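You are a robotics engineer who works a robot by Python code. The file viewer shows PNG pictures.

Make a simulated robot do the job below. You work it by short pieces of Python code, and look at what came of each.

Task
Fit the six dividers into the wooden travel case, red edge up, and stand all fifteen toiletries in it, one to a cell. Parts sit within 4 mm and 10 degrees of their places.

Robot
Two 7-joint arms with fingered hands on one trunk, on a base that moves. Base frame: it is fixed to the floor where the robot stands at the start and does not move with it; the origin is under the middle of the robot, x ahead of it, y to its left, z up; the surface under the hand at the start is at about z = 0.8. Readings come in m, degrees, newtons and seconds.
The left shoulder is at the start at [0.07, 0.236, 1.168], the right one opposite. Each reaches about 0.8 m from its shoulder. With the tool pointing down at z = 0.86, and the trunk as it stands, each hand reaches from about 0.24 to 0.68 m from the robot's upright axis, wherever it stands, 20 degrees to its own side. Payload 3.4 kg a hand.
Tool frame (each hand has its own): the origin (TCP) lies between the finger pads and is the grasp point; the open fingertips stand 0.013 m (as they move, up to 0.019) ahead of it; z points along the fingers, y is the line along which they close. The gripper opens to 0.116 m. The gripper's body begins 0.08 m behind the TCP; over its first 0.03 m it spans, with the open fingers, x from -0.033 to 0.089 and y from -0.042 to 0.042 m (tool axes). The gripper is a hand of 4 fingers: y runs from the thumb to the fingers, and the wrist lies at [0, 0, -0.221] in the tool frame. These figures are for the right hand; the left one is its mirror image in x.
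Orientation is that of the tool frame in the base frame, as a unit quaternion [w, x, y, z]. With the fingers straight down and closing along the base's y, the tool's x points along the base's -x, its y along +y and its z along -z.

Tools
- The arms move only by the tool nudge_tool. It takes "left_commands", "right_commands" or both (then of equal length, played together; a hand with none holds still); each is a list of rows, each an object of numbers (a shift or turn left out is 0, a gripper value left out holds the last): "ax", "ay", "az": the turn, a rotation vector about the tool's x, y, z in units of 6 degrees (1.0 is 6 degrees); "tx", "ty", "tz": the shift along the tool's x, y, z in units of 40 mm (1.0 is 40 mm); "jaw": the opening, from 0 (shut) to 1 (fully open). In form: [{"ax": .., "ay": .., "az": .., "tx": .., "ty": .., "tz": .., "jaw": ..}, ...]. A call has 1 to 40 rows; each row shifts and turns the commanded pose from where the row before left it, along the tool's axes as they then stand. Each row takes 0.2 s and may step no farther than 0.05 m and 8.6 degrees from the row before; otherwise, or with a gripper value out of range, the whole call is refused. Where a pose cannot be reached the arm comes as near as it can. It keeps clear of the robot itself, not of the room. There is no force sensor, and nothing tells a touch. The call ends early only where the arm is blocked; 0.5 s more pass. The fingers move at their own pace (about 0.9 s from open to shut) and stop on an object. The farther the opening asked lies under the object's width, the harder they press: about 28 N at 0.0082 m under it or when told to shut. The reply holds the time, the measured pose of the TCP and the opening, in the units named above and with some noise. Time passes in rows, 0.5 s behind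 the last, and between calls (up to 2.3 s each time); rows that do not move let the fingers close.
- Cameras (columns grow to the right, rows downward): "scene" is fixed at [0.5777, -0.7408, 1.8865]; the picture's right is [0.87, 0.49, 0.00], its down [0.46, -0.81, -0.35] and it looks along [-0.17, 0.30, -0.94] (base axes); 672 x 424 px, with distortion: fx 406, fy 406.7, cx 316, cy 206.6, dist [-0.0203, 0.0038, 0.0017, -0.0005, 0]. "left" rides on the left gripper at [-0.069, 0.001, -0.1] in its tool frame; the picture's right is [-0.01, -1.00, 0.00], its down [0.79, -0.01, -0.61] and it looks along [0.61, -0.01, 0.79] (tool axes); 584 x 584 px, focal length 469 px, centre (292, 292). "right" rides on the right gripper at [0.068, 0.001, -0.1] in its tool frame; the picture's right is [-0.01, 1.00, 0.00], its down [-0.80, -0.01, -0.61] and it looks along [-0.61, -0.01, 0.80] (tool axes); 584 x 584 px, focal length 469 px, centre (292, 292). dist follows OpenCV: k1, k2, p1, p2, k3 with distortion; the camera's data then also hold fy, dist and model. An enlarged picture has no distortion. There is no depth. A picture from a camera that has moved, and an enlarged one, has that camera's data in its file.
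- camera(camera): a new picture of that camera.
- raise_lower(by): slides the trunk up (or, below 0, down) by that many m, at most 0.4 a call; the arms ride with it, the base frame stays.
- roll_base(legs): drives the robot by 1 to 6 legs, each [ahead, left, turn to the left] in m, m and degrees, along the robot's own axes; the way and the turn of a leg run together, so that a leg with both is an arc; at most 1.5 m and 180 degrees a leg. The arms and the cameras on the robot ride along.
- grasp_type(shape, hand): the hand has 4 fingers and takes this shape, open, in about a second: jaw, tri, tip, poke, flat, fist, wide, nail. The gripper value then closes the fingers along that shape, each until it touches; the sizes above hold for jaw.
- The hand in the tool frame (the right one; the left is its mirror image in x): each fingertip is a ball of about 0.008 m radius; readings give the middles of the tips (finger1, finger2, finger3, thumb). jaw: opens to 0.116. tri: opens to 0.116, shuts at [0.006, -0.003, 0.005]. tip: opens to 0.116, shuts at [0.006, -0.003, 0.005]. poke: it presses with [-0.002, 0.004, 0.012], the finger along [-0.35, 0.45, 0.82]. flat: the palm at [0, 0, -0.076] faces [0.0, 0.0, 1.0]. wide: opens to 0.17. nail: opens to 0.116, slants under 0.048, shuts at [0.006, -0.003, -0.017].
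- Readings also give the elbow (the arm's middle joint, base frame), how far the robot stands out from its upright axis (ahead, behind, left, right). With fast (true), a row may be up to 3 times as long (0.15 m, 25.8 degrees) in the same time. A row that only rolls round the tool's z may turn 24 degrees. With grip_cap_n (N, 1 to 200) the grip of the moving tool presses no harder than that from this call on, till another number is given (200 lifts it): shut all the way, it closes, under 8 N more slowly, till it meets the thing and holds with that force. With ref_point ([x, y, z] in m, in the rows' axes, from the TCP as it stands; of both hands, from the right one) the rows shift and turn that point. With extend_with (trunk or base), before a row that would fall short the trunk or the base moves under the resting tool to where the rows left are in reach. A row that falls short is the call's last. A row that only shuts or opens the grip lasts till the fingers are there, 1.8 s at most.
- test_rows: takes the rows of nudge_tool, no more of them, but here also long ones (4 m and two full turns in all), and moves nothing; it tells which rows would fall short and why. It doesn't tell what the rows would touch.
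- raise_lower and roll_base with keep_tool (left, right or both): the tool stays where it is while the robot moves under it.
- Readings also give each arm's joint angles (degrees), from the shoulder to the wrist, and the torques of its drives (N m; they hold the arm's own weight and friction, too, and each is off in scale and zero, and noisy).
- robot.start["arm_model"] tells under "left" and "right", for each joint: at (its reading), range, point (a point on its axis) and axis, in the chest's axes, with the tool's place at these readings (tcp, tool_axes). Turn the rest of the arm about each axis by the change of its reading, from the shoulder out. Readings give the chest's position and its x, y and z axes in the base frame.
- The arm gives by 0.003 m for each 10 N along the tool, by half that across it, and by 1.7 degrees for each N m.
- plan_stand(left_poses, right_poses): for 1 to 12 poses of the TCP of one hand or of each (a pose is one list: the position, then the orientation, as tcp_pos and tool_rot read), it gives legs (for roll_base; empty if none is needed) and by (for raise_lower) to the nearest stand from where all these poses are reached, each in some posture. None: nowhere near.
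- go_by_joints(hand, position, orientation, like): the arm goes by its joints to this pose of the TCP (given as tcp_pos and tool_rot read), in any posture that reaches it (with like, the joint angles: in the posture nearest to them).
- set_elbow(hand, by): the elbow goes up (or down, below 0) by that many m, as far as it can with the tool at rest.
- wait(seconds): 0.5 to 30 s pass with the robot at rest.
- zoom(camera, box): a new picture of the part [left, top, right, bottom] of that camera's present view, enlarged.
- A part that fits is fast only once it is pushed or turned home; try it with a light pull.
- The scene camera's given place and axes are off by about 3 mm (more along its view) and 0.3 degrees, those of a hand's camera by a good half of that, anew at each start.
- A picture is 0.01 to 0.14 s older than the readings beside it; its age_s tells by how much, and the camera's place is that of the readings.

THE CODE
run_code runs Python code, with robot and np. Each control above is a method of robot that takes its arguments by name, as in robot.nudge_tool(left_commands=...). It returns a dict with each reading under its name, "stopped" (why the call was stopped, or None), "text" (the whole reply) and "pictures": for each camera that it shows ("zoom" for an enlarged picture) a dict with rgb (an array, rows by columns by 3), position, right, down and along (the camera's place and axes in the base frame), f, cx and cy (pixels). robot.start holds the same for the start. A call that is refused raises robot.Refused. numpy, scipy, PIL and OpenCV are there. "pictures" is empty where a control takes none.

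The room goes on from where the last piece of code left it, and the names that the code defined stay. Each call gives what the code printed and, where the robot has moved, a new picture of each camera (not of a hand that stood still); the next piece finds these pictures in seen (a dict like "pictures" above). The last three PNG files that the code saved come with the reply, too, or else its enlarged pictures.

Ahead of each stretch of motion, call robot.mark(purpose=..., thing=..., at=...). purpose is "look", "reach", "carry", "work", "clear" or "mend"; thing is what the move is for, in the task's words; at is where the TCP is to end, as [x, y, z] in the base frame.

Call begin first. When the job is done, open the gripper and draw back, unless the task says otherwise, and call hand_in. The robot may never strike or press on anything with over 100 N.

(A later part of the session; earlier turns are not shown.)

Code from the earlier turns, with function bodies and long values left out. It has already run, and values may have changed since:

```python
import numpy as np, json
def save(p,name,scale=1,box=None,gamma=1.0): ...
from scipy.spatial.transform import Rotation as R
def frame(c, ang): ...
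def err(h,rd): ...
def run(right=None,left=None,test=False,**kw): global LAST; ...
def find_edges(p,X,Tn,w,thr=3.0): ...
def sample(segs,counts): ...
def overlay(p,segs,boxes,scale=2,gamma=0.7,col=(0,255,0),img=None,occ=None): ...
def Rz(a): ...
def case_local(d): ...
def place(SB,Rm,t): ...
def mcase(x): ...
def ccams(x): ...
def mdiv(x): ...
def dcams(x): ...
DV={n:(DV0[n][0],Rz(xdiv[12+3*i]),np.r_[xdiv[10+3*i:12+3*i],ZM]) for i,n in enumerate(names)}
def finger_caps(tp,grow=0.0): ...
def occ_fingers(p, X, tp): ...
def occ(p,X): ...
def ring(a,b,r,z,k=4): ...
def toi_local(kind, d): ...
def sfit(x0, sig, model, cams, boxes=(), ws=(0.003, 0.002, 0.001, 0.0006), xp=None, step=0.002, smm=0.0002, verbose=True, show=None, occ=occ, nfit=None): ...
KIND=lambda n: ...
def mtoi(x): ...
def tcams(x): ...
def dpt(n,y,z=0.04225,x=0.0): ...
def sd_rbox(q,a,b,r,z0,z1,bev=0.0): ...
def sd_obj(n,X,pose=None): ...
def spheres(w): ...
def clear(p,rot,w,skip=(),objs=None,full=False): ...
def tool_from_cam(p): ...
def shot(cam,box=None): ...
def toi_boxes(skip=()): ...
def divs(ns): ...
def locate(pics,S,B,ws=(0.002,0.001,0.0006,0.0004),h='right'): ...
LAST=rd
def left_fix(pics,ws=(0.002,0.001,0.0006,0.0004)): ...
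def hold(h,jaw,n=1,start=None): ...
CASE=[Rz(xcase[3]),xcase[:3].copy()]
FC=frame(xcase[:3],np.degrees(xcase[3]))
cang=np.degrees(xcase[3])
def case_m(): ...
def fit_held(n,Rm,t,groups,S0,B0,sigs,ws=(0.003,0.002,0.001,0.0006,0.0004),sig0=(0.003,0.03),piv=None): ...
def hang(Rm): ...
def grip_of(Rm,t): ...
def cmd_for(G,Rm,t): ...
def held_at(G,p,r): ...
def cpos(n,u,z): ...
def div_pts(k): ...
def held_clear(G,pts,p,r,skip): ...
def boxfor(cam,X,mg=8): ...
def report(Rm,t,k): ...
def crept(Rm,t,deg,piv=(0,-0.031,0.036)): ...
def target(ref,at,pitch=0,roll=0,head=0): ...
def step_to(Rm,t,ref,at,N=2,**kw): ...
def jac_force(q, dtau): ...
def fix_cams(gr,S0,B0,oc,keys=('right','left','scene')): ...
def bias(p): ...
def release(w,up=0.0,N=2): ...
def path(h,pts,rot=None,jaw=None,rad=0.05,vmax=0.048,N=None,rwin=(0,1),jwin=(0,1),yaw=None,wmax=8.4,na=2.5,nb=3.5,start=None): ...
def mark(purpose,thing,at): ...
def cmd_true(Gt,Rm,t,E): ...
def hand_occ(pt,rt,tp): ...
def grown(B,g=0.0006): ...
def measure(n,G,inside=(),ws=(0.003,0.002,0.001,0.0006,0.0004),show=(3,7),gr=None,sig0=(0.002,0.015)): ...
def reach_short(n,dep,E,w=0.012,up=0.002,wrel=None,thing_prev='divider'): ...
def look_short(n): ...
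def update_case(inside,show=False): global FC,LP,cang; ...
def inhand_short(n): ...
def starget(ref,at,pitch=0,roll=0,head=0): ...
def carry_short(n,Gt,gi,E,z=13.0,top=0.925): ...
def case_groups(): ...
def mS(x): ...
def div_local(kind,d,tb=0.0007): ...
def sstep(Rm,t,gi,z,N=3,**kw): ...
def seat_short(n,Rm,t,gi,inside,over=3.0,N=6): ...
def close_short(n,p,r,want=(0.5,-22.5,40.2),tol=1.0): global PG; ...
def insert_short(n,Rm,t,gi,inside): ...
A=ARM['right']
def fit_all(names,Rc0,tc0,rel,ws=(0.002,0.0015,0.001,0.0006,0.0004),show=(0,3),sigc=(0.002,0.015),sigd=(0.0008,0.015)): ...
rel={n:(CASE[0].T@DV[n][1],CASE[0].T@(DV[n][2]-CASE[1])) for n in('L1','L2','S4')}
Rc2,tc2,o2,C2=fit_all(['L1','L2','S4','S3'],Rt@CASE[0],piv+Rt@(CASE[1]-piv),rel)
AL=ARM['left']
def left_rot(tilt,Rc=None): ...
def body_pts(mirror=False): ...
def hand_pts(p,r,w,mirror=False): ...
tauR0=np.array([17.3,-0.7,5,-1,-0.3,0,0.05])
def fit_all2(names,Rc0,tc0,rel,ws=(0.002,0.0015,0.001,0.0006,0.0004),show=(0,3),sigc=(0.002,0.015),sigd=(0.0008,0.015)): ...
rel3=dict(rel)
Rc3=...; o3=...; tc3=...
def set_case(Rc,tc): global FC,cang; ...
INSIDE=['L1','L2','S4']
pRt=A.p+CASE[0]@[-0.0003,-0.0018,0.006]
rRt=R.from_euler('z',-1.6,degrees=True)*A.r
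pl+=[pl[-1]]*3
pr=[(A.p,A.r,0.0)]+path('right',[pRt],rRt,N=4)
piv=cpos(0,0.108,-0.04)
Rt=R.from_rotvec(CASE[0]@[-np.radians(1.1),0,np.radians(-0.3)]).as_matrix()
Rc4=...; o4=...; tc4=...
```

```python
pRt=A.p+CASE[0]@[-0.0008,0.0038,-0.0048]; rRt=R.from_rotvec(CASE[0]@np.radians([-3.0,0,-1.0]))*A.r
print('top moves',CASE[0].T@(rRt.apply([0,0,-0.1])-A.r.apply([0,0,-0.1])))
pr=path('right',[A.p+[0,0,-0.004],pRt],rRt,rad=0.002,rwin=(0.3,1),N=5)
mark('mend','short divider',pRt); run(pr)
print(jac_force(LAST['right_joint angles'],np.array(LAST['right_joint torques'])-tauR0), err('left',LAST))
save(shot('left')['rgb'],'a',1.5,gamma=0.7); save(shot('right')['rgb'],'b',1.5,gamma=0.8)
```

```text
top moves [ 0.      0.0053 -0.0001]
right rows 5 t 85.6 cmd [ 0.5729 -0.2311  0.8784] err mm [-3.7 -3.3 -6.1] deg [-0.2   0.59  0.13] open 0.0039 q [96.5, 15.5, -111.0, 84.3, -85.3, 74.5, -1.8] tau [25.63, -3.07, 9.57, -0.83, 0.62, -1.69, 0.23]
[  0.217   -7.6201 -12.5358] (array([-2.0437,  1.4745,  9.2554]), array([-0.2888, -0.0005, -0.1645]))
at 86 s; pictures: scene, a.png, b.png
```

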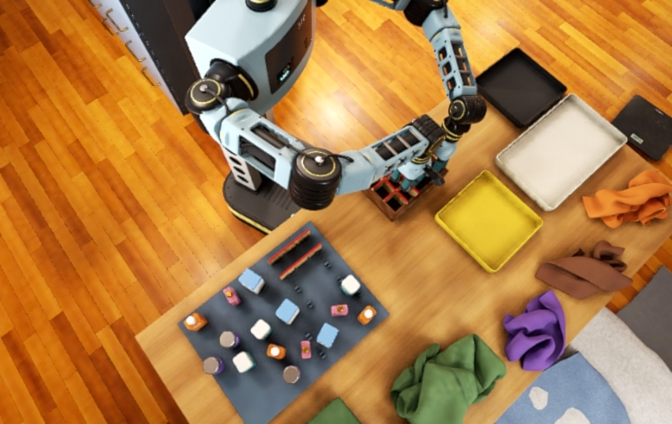

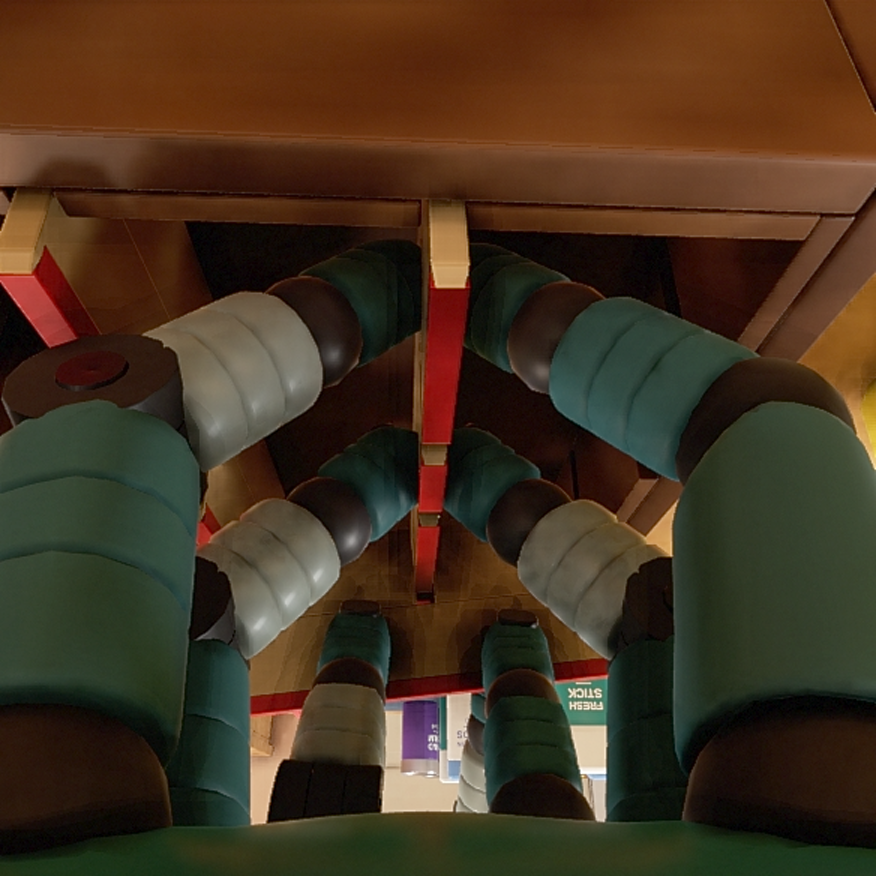

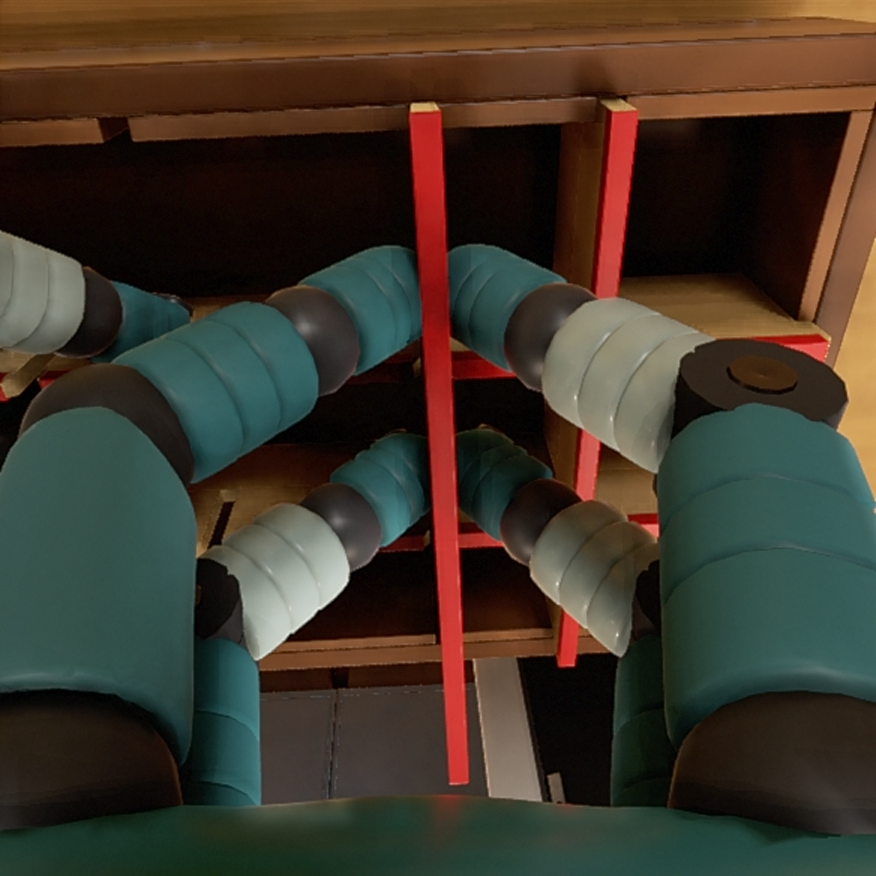

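```python
Rc5,tc5,o5,C5=fit_all2([],Rc4,tc4,{},ws=(0.002,0.0015,0.001,0.0006),show=())
Rc5,tc5,o5,C5=fit_all2(['L1','L2','S4','S3'],Rc5,tc5,o4,ws=(0.0015,0.001,0.0006,0.0004),show=(0,3),sigc=(0.0005,0.003),sigd=(0.0005,0.015))
print(LAST['right_fingertips'])
```

```text
fit [(169, 0.08), (47, 0.04), (42, 0.11), (79, 0.13), (20, 0.12), (65, 0.19), (142, 0.11)]
case shift (n,u,z) [-0.6  -0.22  2.31] rot [-0.81 -0.02 -0.74] cams [-0.7  1.2 -0.1 -1.6  1.4  0.5  0.9 -0.4  0.5 -0.1 -2.2  1.5]
 true-cmd [-3.64 -3.66 -4.06] [-0.28  0.59  0.08]
fit [(235, 0.06), (62, 0.04), (85, 0.05), (198, 0.07), (108, 0.07), (227, 0.16), (318, 0.11)]
case shift (n,u,z) [-0.55 -0.21  2.2 ] rot [-0.87  0.06 -0.72] cams [-0.4  1.3 -0.2 -0.9  0.6  0.3  1.5 -0.9  2.2  1.5  1.6  0.3]
  L1 bottom ends [-22.1 100.2 -31.7] [ -22.8 -100.   -31.8] pitch,lean,head [ 0.03 -1.12 -0.21]
  L2 bottom ends [ 22.4 100.3 -31.7] [ 22.3 -99.9 -31.8] pitch,lean,head [ 0.04 -1.13 -0.02]
  S4 bottom ends [-69.4 -53.2 -32.1] [ 68.8 -53.  -32. ] pitch,lean,head [-0.05  0.13 90.07]
  S3 bottom ends [-69.  -22.3   2.2] [ 68.3 -20.8 -13.1] pitch,lean,head [ 6.33 -0.42 90.62]
 true-cmd [-3.59 -3.85 -3.93] [-0.25  0.54  0.07]
[[0.0198, 0.0075, 0.0041], [-0.0185, 0.0088, 0.0046], [-0.0186, -0.0052, 0.0023], [0.0191, -0.0059, 0.0029]]
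at 86 s; pictures: a.png, b.png
```

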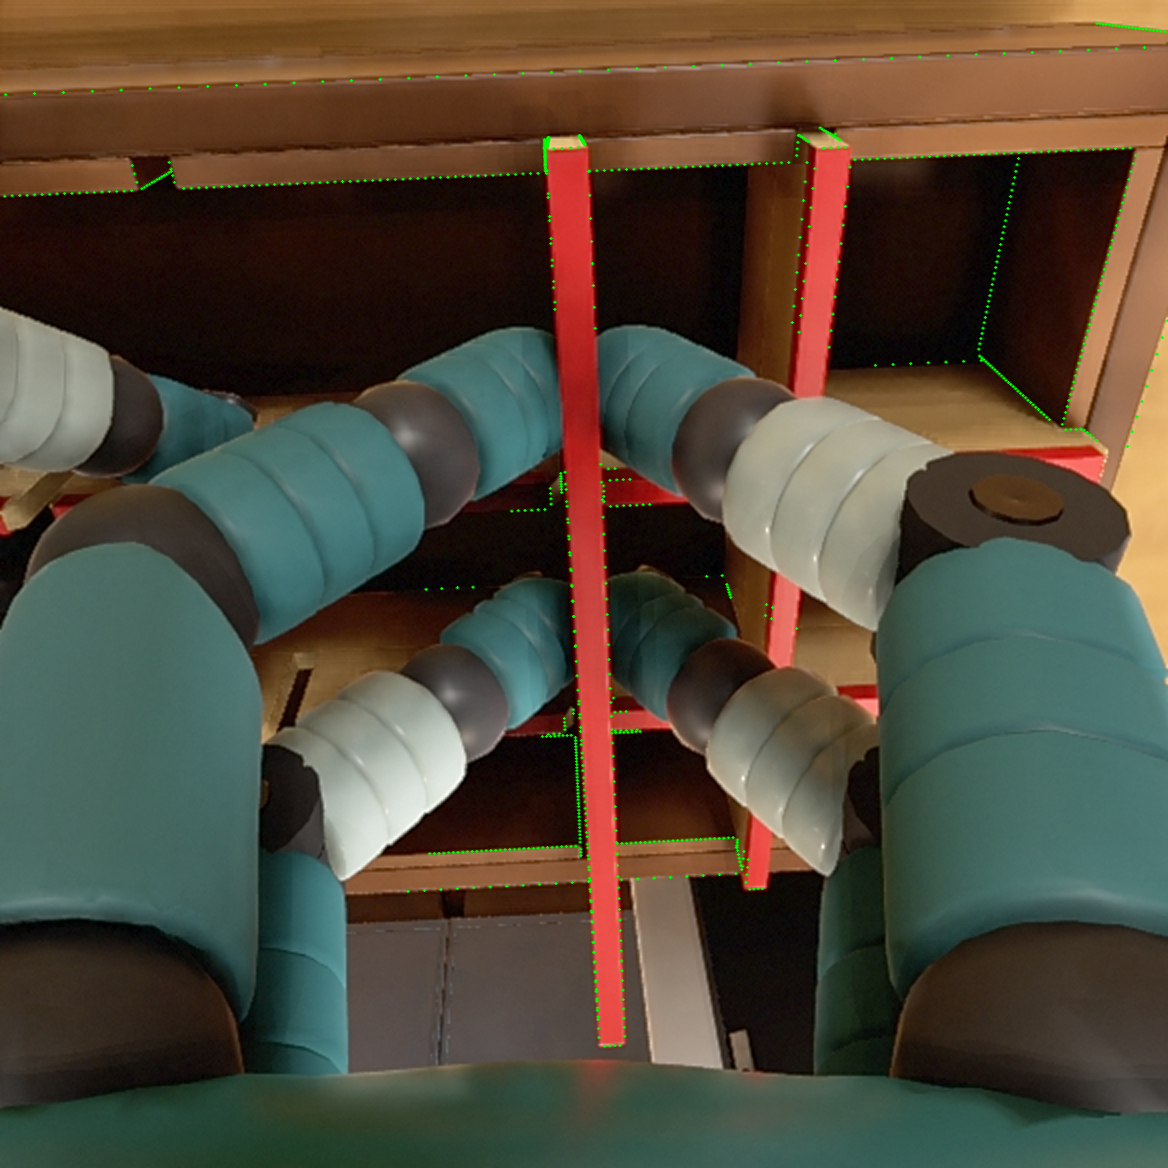

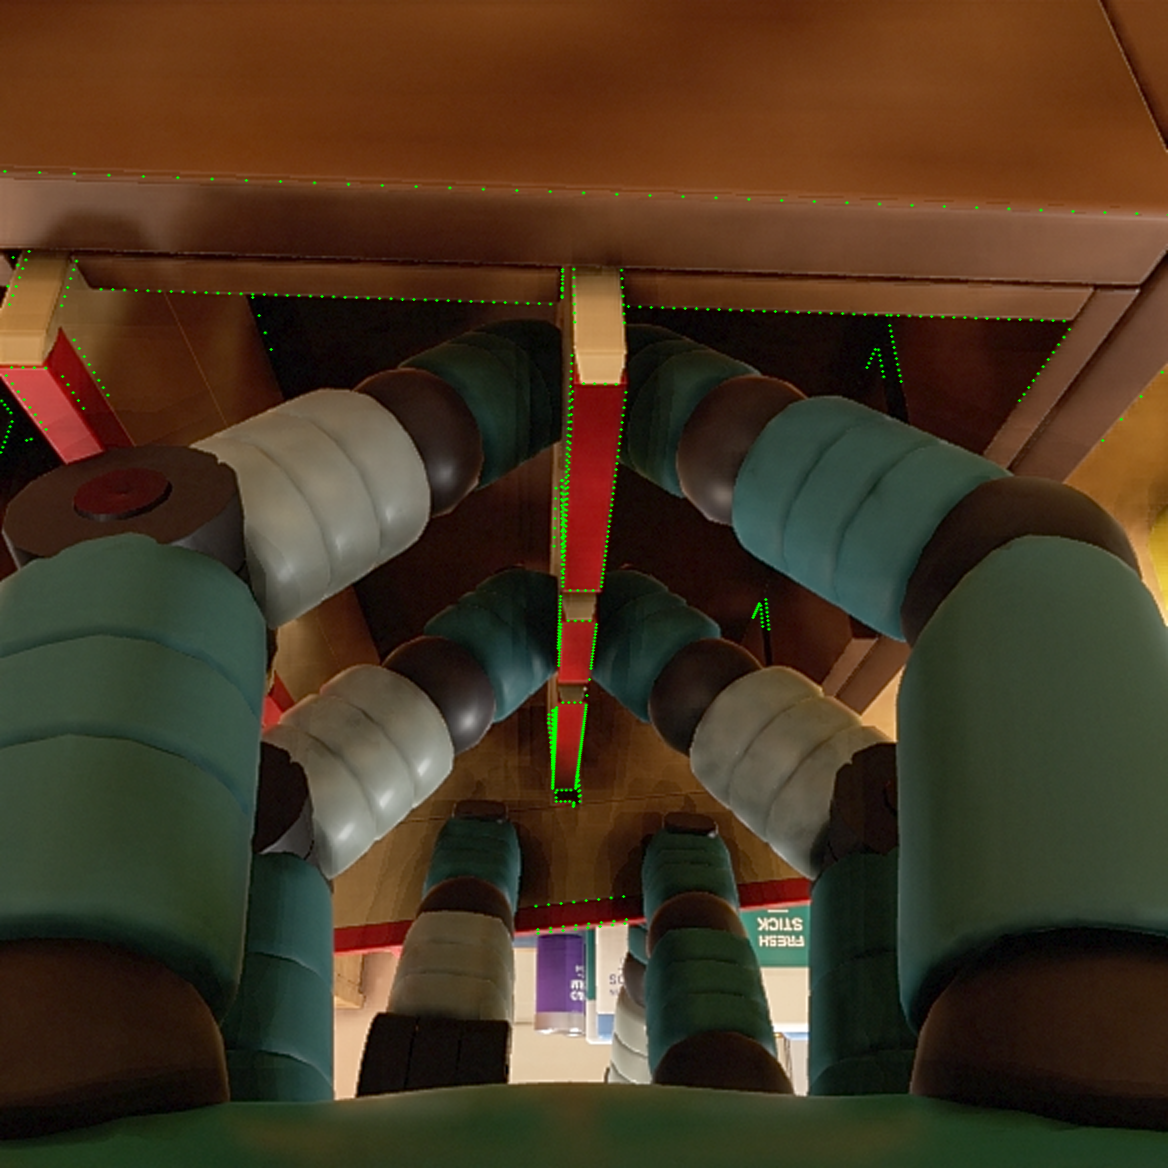

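```python
pRt=A.p+CASE[0]@[0,0.004,-0.0015]; pLt=AL.p+CASE[0]@[0,-0.0025,0]
mark('mend','short divider',pRt); run(path('right',[pRt],N=3),path('left',[pLt],N=3))
print(jac_force(LAST['right_joint angles'],np.array(LAST['right_joint torques'])-tauR0), LAST['right_fingertips'])
Rc6,tc6,o6,C6=fit_all2([],Rc5,tc5,{},ws=(0.002,0.0015,0.001,0.0006),show=())
Rc6,tc6,o6,C6=fit_all2(['L1','L2','S4','S3'],Rc6,tc6,o5,ws=(0.0015,0.001,0.0006,0.0004),show=(0,3),sigc=(0.0005,0.003),sigd=(0.0005,0.015))
```

```text
right rows 3 t 86.4 cmd [ 0.5742 -0.2273  0.8769] err mm [-4.4 -6.6 -5.8] deg [-0.44  0.51 -0.1 ] open 0.0031 q [96.2, 15.0, -111.1, 83.6, -85.3, 74.7, -1.9] tau [23.69, -5.76, 11.45, -0.22, 0.8, -4.16, 0.18]
left rows 3 t 86.4 cmd [ 0.5921 -0.1685  0.8311] err mm [-1.6  4.6 10.5] deg [-0.04  0.04 -0.19] open 0.0029 q [74.9, 23.6, -89.4, 71.5, -78.6, 68.5, 25.0] tau [4.54, -5.9, 0.08, 1.98, -0.01, -1.18, 0.3]
[ -3.5869 -17.7661  -6.2058] [[0.0194, 0.008, 0.0038], [-0.0186, 0.0091, 0.0041], [-0.0187, -0.0041, 0.002], [0.0189, -0.0048, 0.003]]
fit [(144, 0.09), (34, 0.06), (36, 0.07), (77, 0.09), (13, 0.1), (63, 0.16), (141, 0.12)]
case shift (n,u,z) [-0.26 -0.51  2.45] rot [-0.52  0.33 -0.7 ] cams [-1.2  0.8  0.5  2.6 -2.   1.2 -0.1  1.7  1.4 -2.3 -1.1 -1.9]
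 true-cmd [-4.28 -5.4  -5.17] [-0.64  0.41 -0.13]
fit [(216, 0.06), (54, 0.04), (80, 0.05), (154, 0.09), (106, 0.07), (212, 0.15), (308, 0.12)]
case shift (n,u,z) [-0.21 -0.5   2.37] rot [-0.53  0.33 -0.66] cams [ 0.6  0.3  0.7  1.  -0.2  1.   0.   0.6 -0.4 -1.8 -0.1 -0.3]
  L1 bottom ends [-22.  100.1 -31.1] [ -22.7 -100.   -31.8] pitch,lean,head [ 0.19 -1.15 -0.18]
  L2 bottom ends [ 22.1 100.5 -31.8] [ 22.1 -99.7 -32.4] pitch,lean,head [ 0.18 -1.39 -0.  ]
  S4 bottom ends [-69.6 -53.4 -32.4] [ 68.6 -52.7 -32.7] pitch,lean,head [ 0.1  -0.02 90.28]
  S3 bottom ends [-69.1 -22.2   1.5] [ 68.3 -20.8 -13. ] pitch,lean,head [ 6.03 -0.37 90.59]
 true-cmd [-4.89 -7.31 -5.42] [-0.68  0.53 -0.07]
at 86 s; pictures: scene, a.png, b.png
```

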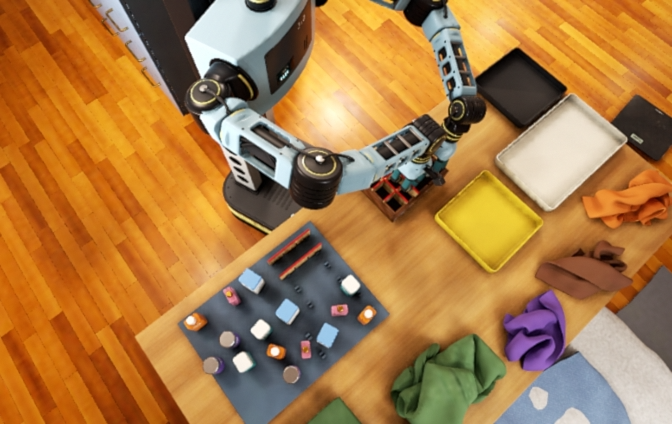

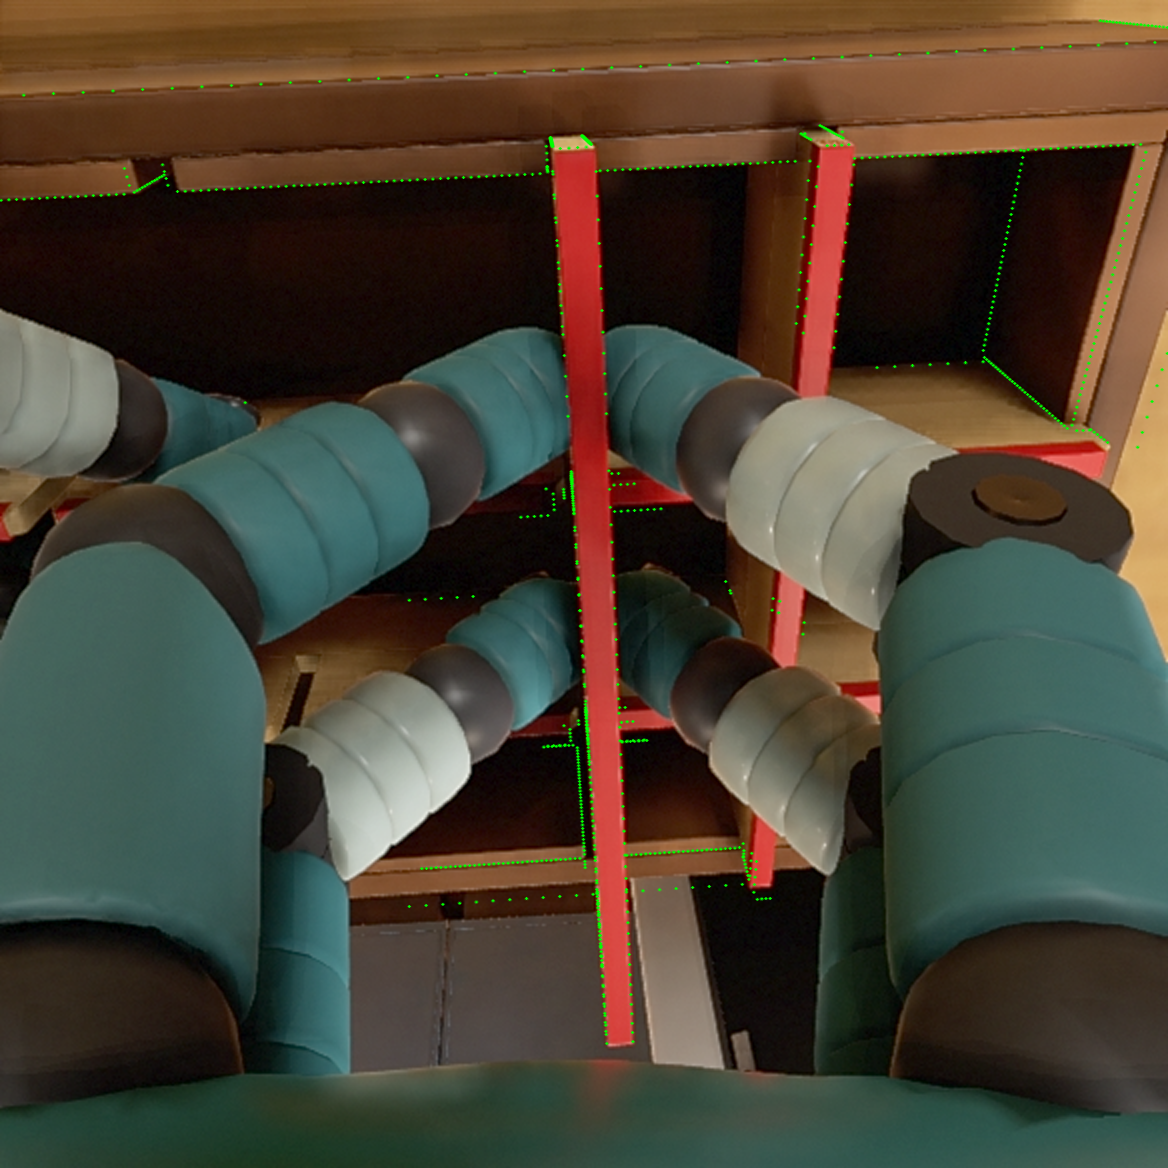

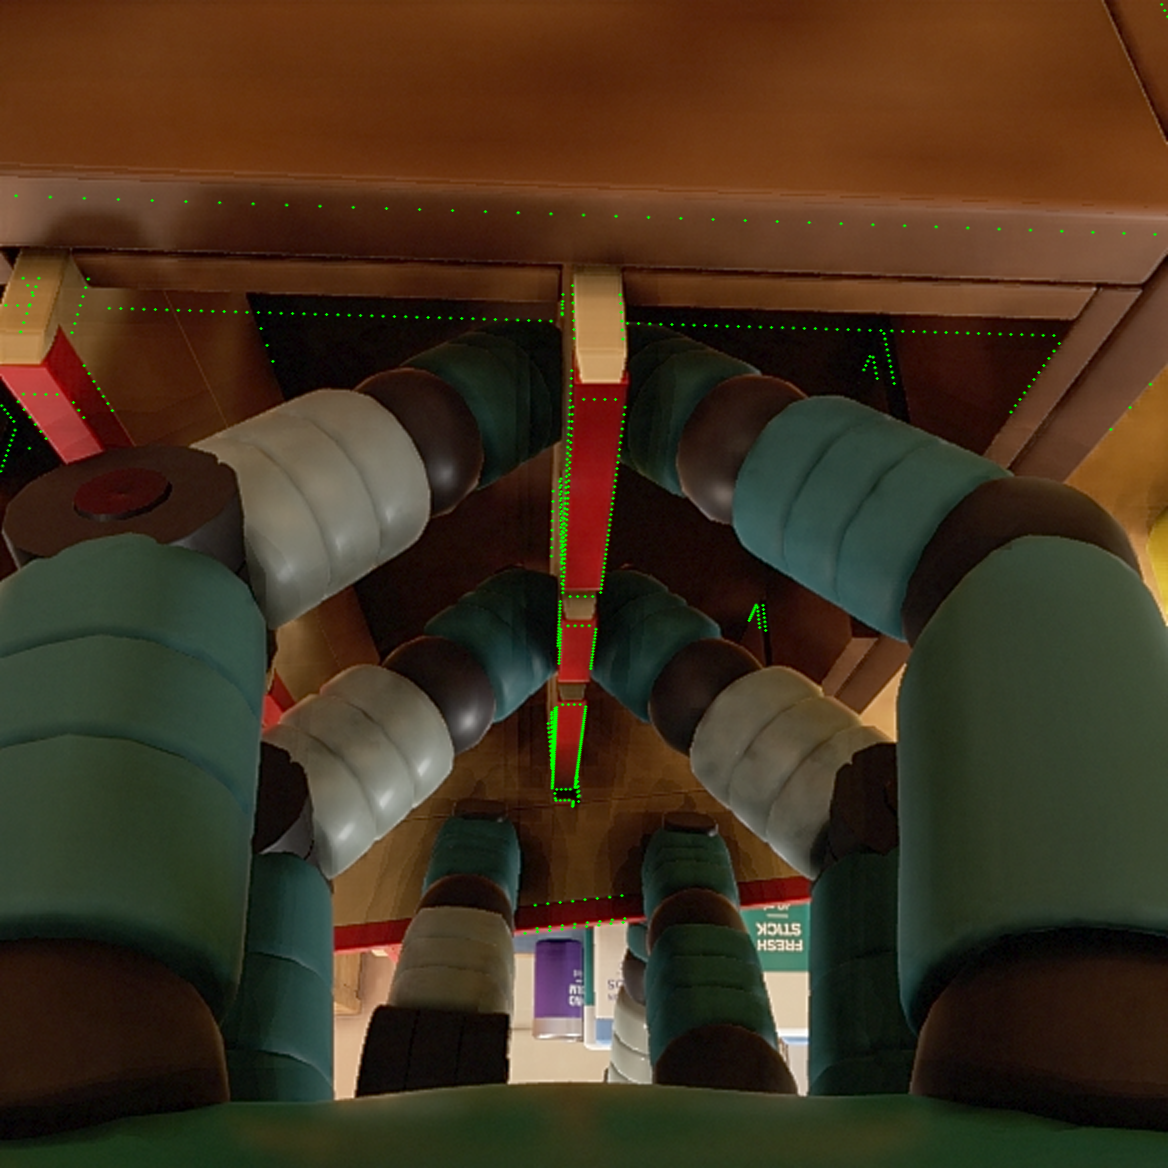

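```python
pRt=A.p+CASE[0]@[0,0.006,-0.0025]; pLt=AL.p+CASE[0]@[0,-0.0048,0.0015]
mark('mend','short divider',pRt); run(path('right',[pRt],N=4),path('left',[pLt],N=4))
print(jac_force(LAST['right_joint angles'],np.array(LAST['right_joint torques'])-tauR0), LAST['right_fingertips'])
save(shot('left')['rgb'],'a',1.5,gamma=0.7); save(shot('right')['rgb'],'b',1.5,gamma=0.8)
```

```text
right rows 4 t 87.4 cmd [ 0.5761 -0.2216  0.8744] err mm [ -5.  -10.8  -3.3] deg [-0.91  0.48 -0.11] open 0.003 q [96.0, 14.1, -111.0, 82.5, -85.2, 75.1, -1.9] tau [23.16, -7.84, 13.05, 0.6, 1.33, -6.47, 0.2]
left rows 4 t 87.4 cmd [ 0.5906 -0.1731  0.8326] err mm [0.1 9.1 8.9] deg [ 0.29 -0.1   0.17] open 0.0029 q [75.0, 23.6, -89.5, 71.6, -79.0, 68.5, 25.6] tau [5.22, -11.1, 2.94, 5.75, 2.09, -2.06, 0.34]
[ -6.06   -27.1236  -1.7585] [[0.0196, 0.0101, 0.0059], [-0.0194, 0.0123, 0.0048], [-0.0199, -0.0008, 0.0018], [0.0191, -0.0026, 0.0024]]
at 87 s; pictures: scene, a.png, b.png
```

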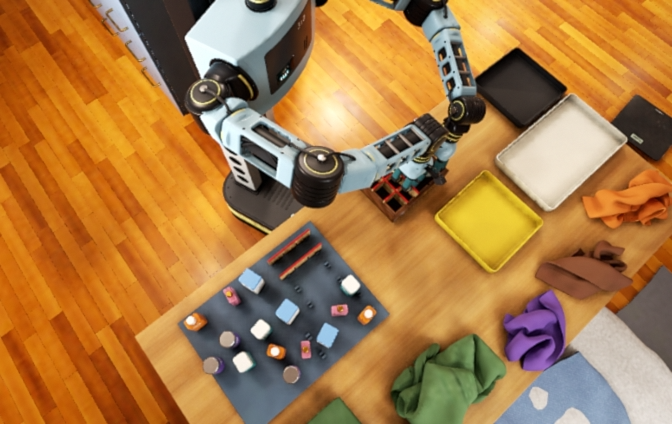

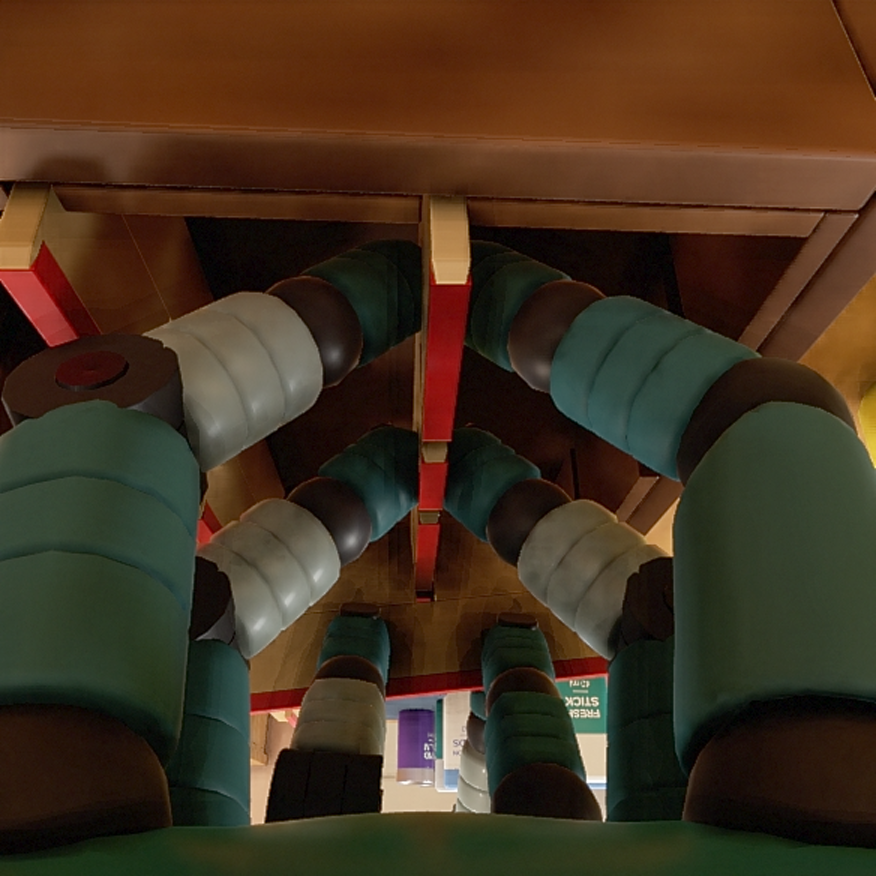

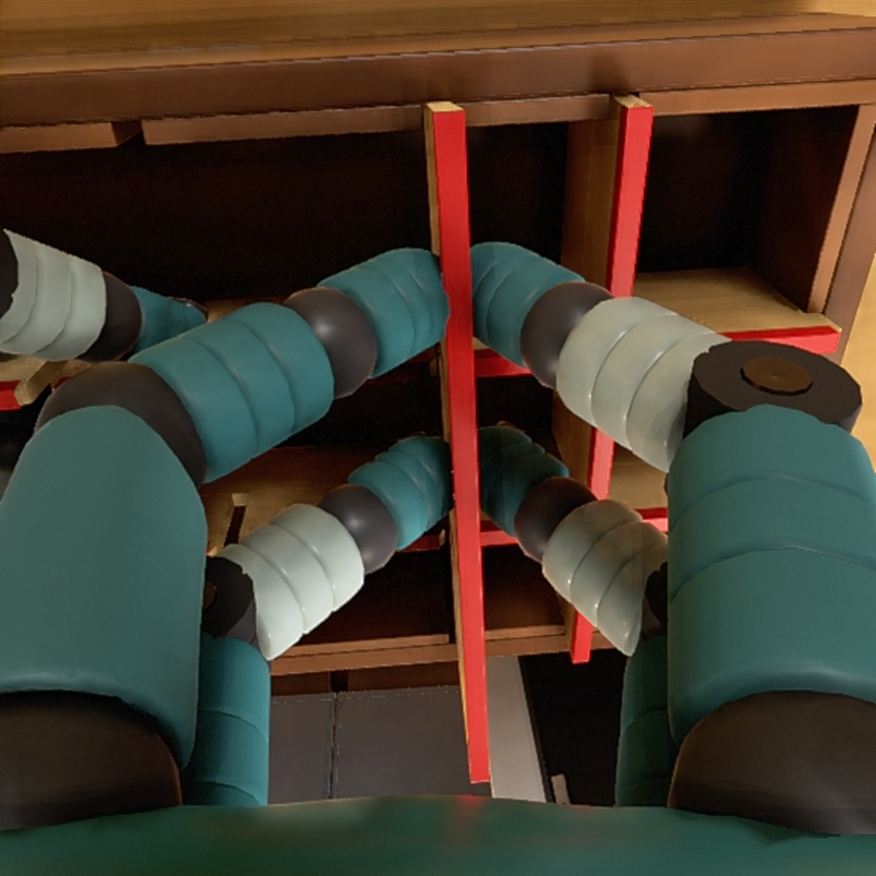

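```python
best=None
for dz,rx,du in[(0.0008,-0.3,-0.0005)]:
    Rc7,tc7,o7,C7=fit_all2([],CASE[0]@R.from_rotvec(np.radians([rx,0,-0.6])).as_matrix(),cpos(-0.0003,du,dz),{},ws=(0.003,0.002,0.0015,0.001,0.0006),show=(),sigc=(0.001,0.008))
Rc7,tc7,o7,C7=fit_all2(['L1','L2','S4','S3'],Rc7,tc7,o5,ws=(0.0015,0.001,0.0006,0.0004),show=(0,),sigc=(0.0005,0.003),sigd=(0.0005,0.015))
ims=[shot('right',b)['rgb'] for b in([250,45,340,135],[255,200,345,290],[260,315,350,405],[265,385,355,475])]
save(np.concatenate([np.concatenate(ims[:2],1),np.concatenate(ims[2:],1)],0),'b',1,gamma=0.6)
save(shot('left',[250,345,320,415])['rgb'],'c',1.5,gamma=0.5)
```

```text
fit [(136, 0.11), (34, 0.06), (33, 0.11), (84, 0.11), (17, 0.28), (66, 0.15), (146, 0.11)]
case shift (n,u,z) [ 0.14 -0.15  1.22] rot [-0.19  0.19 -0.42] cams [-1.4  1.5  0.9  2.2 -1.   0.1  0.6  1.4 -1.1 -0.3 -3.1 -0.5]
 true-cmd [-4.77 -8.25 -4.23] [-0.96  0.55 -0.16]
fit [(214, 0.08), (47, 0.04), (82, 0.07), (200, 0.07), (108, 0.07), (247, 0.12), (344, 0.12)]
case shift (n,u,z) [ 0.17 -0.08  1.15] rot [-0.13  0.26 -0.41] cams [ 0.4  1.2  1.   1.6  0.4 -0.2  1.2  0.8  0.7 -0.5  0.6 -0.6]
  L1 bottom ends [-22.  100.2 -31.2] [ -22.9 -100.   -31.9] pitch,lean,head [ 0.19 -1.14 -0.25]
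  L2 bottom ends [ 22.1 100.4 -31.7] [ 22.1 -99.8 -32. ] pitch,lean,head [ 0.1  -1.41 -0.01]
  S4 bottom ends [-69.  -52.8 -32.5] [ 69.1 -53.3 -31.6] pitch,lean,head [-0.37  0.24 89.82]
  S3 bottom ends [-69.2 -22.3   1.7] [ 68.2 -20.8 -13.1] pitch,lean,head [ 6.17 -0.57 90.63]
 true-cmd [ -5.34 -10.17  -4.26] [-1.    0.61 -0.1 ]
at 87 s; pictures: a.png, b.png, c.png
```

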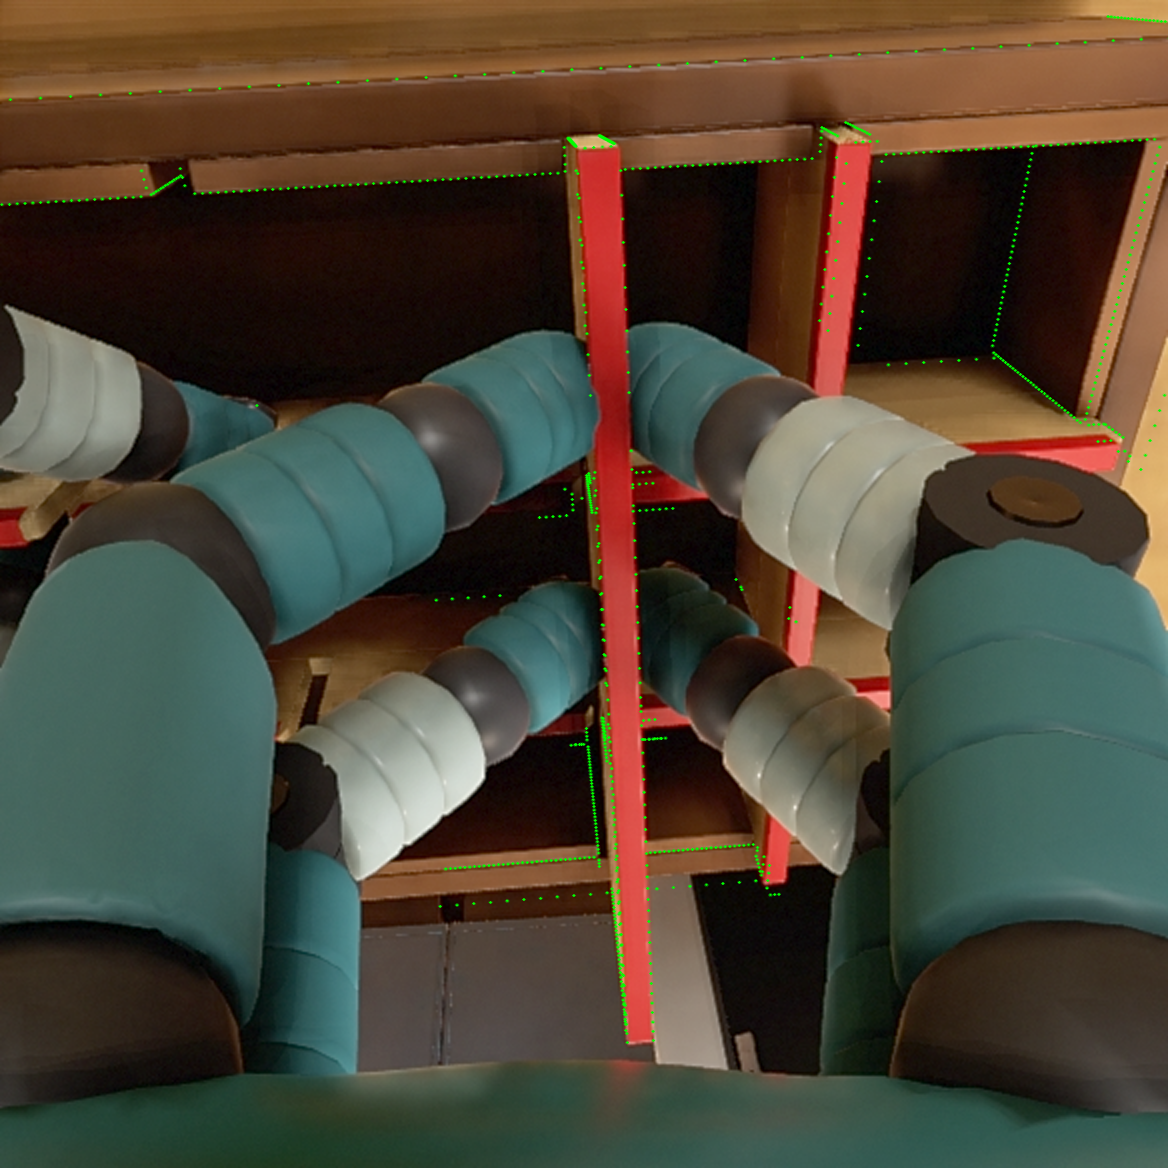

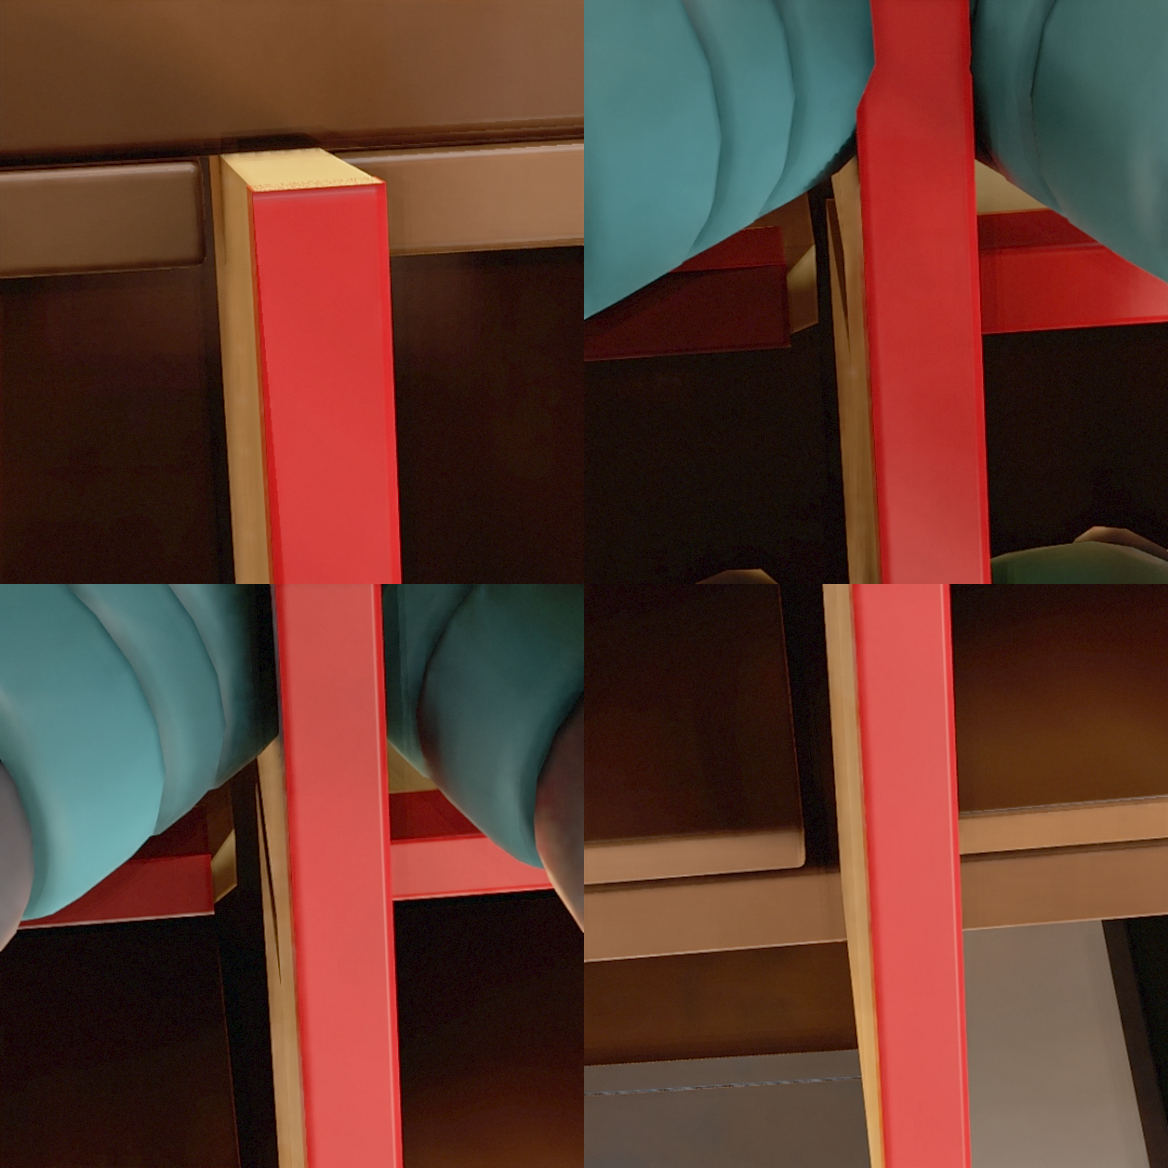

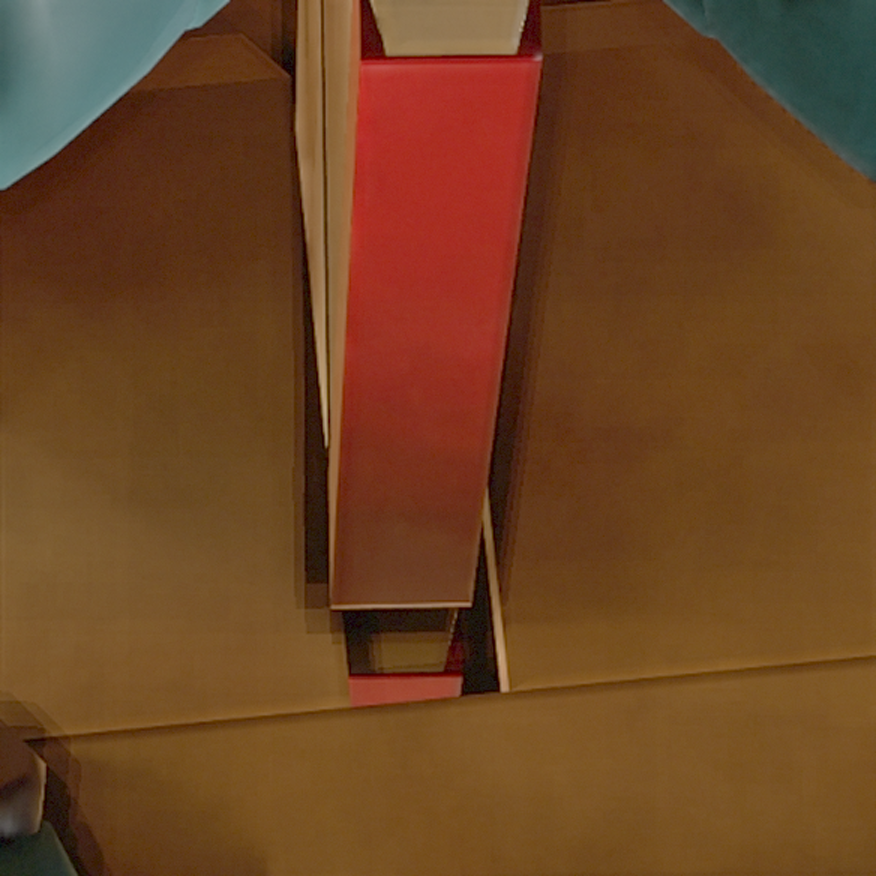

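```python
Rn=CASE[0]@Rz(np.radians(-0.45)); tn=CASE[1].copy()
DV['S3']=('S',Rn@o5['S3'][0],tn+Rn@o5['S3'][1])
uh=Rn[:,1]
pRx=A.p+np.array([-0.0025,-0.0113,-0.0042])-0.0045*uh; rRx=R.from_rotvec(Rn@np.radians([5.0,0,0.6]))*A.r
print('right axes in case',np.round(Rn.T@rRx.as_matrix(),3),np.round(Rn.T@(pRx-tn)*1000,1))
def saw(uT,psi,tau,z,Rc=None,tc=None):
    Rc=Rn if Rc is None else Rc; tc=tn if tc is None else tc
    r0=R.from_matrix(Rz(np.radians(psi))@np.array([[0,-1,0],[-1,0,0],[0,0,-1.]]))
    ax=r0.apply([0.019,-0.066,0]); ax/=np.linalg.norm(ax)
    r=R.from_matrix(Rc)*R.from_rotvec(-np.radians(tau)*ax)*r0
    return tc+Rc@[0,uT,z]-r.apply([0,0,0.005]),r
cs=[]
for n_ in(1,-1):
    for u_ in np.arange(-0.1,0.1,0.002): cs+=[[n_*0.0655,u_,0],[n_*0.0655,u_,-0.004],[n_*0.0655,u_,-0.008]]
cs=np.array(cs)@Rn.T+tn
ER=np.array([-0.0025,0.0005,-0.001])
def gapLR(q,s,w,pR,rR):
    XR,RR=hand_pts(pR,rR,0.004); X,Rr=hand_pts(q,s,w,True); d=np.linalg.norm(X[:,None]-XR[None],axis=2)-Rr[:,None]-RR[None]; return round(d.min()*1000,1)
for uT,psi,tau in[(0.036,22,25),(0.040,22,25),(0.036,22,30),(0.032,22,30),(0.036,20,33)]:
    q,s=saw(uT,psi,tau,0.008); tips=(s.apply(np.array([[.019,.066,.005],[.019,-.066,.005],[-.019,.066,.005],[-.019,-.066,.005]]))+q-tn)@Rn*1000
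    print(uT,psi,tau,np.round(tips,1).tolist(),[gapLR(q,s,0.116,pRx+ER+[0,0,dz],rRx) for dz in(0,0.015)],clear(q,s,0.116,objs=['L1','L2','S3'],full=True))
```

```text
right axes in case [[ 0.998 -0.019  0.065]
 [-0.022 -0.999  0.04 ]
 [ 0.065 -0.042 -0.997]] [ 28.5 -20.9  26. ]
0.036 22 25 [[-54.4, -2.9, 23.4], [68.3, 43.1, 8.0], [-68.3, 28.9, 8.0], [54.4, 74.9, -7.4]] [np.float64(17.1), np.float64(15.7)] {'S3': 8.9, 'L2': 9.4, 'L1': 24.0}
0.04 22 25 [[-54.4, 1.1, 23.4], [68.3, 47.1, 8.0], [-68.3, 32.9, 8.0], [54.4, 78.9, -7.4]] [np.float64(18.8), np.float64(18.0)] {'L2': 9.5, 'S3': 12.9, 'L1': 24.0}
0.036 22 30 [[-54.6, -1.5, 26.3], [68.3, 43.1, 8.0], [-68.3, 28.9, 8.0], [54.6, 73.5, -10.3]] [np.float64(19.8), np.float64(19.6)] {'L2': 7.6, 'S3': 10.4, 'L1': 25.6}
0.032 22 30 [[-54.6, -5.5, 26.3], [68.3, 39.1, 8.0], [-68.3, 24.9, 8.0], [54.6, 69.5, -10.3]] [np.float64(18.1), np.float64(17.3)] {'S3': 6.4, 'L2': 7.6, 'L1': 25.6}
0.036 20 33 [[-55.9, 1.4, 27.9], [68.5, 40.7, 8.0], [-68.5, 31.3, 8.0], [55.9, 70.6, -11.9]] [np.float64(21.7), np.float64(22.5)] {'L2': 7.5, 'S3': 13.3, 'L1': 26.8}
at 87 s; pictures: none, as the robot has not moved
```

```python
pLx=AL.p+np.array([0.0012,0.007,0.0088]); EL=np.array([-0.0015,0.002,-0.001])
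relR=path('right',[pRx],rRx,N=4); relL=path('left',[pLx],N=4)
s0=(pLx,AL.r,0.012/0.116)
q1,s1=saw(0.040,22,28,0.052); q2,s2=saw(0.033,22,28,0.014)
up=path('left',[pLx-AL.r.apply([0,0,0.030]),q1-EL],s1,jaw=1.0,rad=0.02,rwin=(0.3,1),jwin=(0.62,0.95),start=s0,N=7,na=1.5,nb=5)
dn=path('left',[q2-EL],s2,start=up[-1],N=5,na=3,nb=3.5)
for q,s,j in up+dn:
    X,Rr=hand_pts(q+EL,s,j*0.116,True)
    print(np.round(Rn.T@(q+EL-tn)*1000,1),round(j*116),gapLR(q+EL,s,j*0.116,pRx+ER,rRx),clear(q+EL,s,j*0.116,objs=['L1','L2','S3'],full=True),round((np.linalg.norm(X[:,None]-cs[None],axis=2)-Rr[:,None]).min()*1000,1))
seqL=relL+[s0]+up+dn; seqR=relR+[relR[-1]]*(len(seqL)-4)
run(seqR,seqL,test=True)
```

```text
[21.4 59.7  8.6] 12 25.0 {'L2': 3.2, 'L1': 6.3, 'S3': 51.2} 14.3
[16.9 61.  28.4] 12 15.3 {'L2': -0.8, 'L1': 13.3, 'S3': 51.3} 30.7
[11.  55.2 39.1] 26 7.2 {'L2': 7.4, 'L1': 11.1, 'S3': 43.8} 37.3
[ 6.1 49.5 46.7] 72 16.4 {'L2': 19.7, 'L1': 24.0, 'S3': 33.6} 29.0
[ 2.6 45.5 52.1] 105 20.4 {'S3': 27.2, 'L2': 29.5, 'L1': 42.4} 26.2
[ 0.5 43.1 55.3] 116 15.6 {'S3': 25.7, 'L2': 32.0, 'L1': 50.7} 27.4
[-0.2 42.3 56.4] 116 15.6 {'S3': 25.8, 'L2': 31.6, 'L1': 52.1} 28.5
[-0.2 41.7 53.2] 116 15.3 {'S3': 23.0, 'L2': 29.6, 'L1': 49.9} 25.5
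[-0.2 39.9 43.4] 116 14.9 {'S3': 15.3, 'L2': 24.2, 'L1': 43.9} 16.5
[-0.2 37.4 29.5] 116 15.9 {'S3': 8.7, 'L2': 16.5, 'L1': 35.7} 5.6
[-0.2 35.8 21.2] 116 17.2 {'S3': 7.2, 'L2': 12.5, 'L1': 30.0} 3.0
[-0.2 35.3 18.4] 116 17.5 {'S3': 6.7, 'L2': 11.2, 'L1': 28.3} 3.1
every row is in reach
left fingertips at the last pose, as now bent (base frame): [[0.555, -0.161, 0.853], [0.557, -0.195, 0.87], [0.57, -0.195, 0.868], [0.568, -0.16, 0.852]]
right fingertips at the last pose, as now bent (base frame): [[0.584, -0.253, 0.864], [0.548, -0.241, 0.861], [0.552, -0.229, 0.865], [0.589, -0.24, 0.868]]
at 87 s; pictures: scene
```

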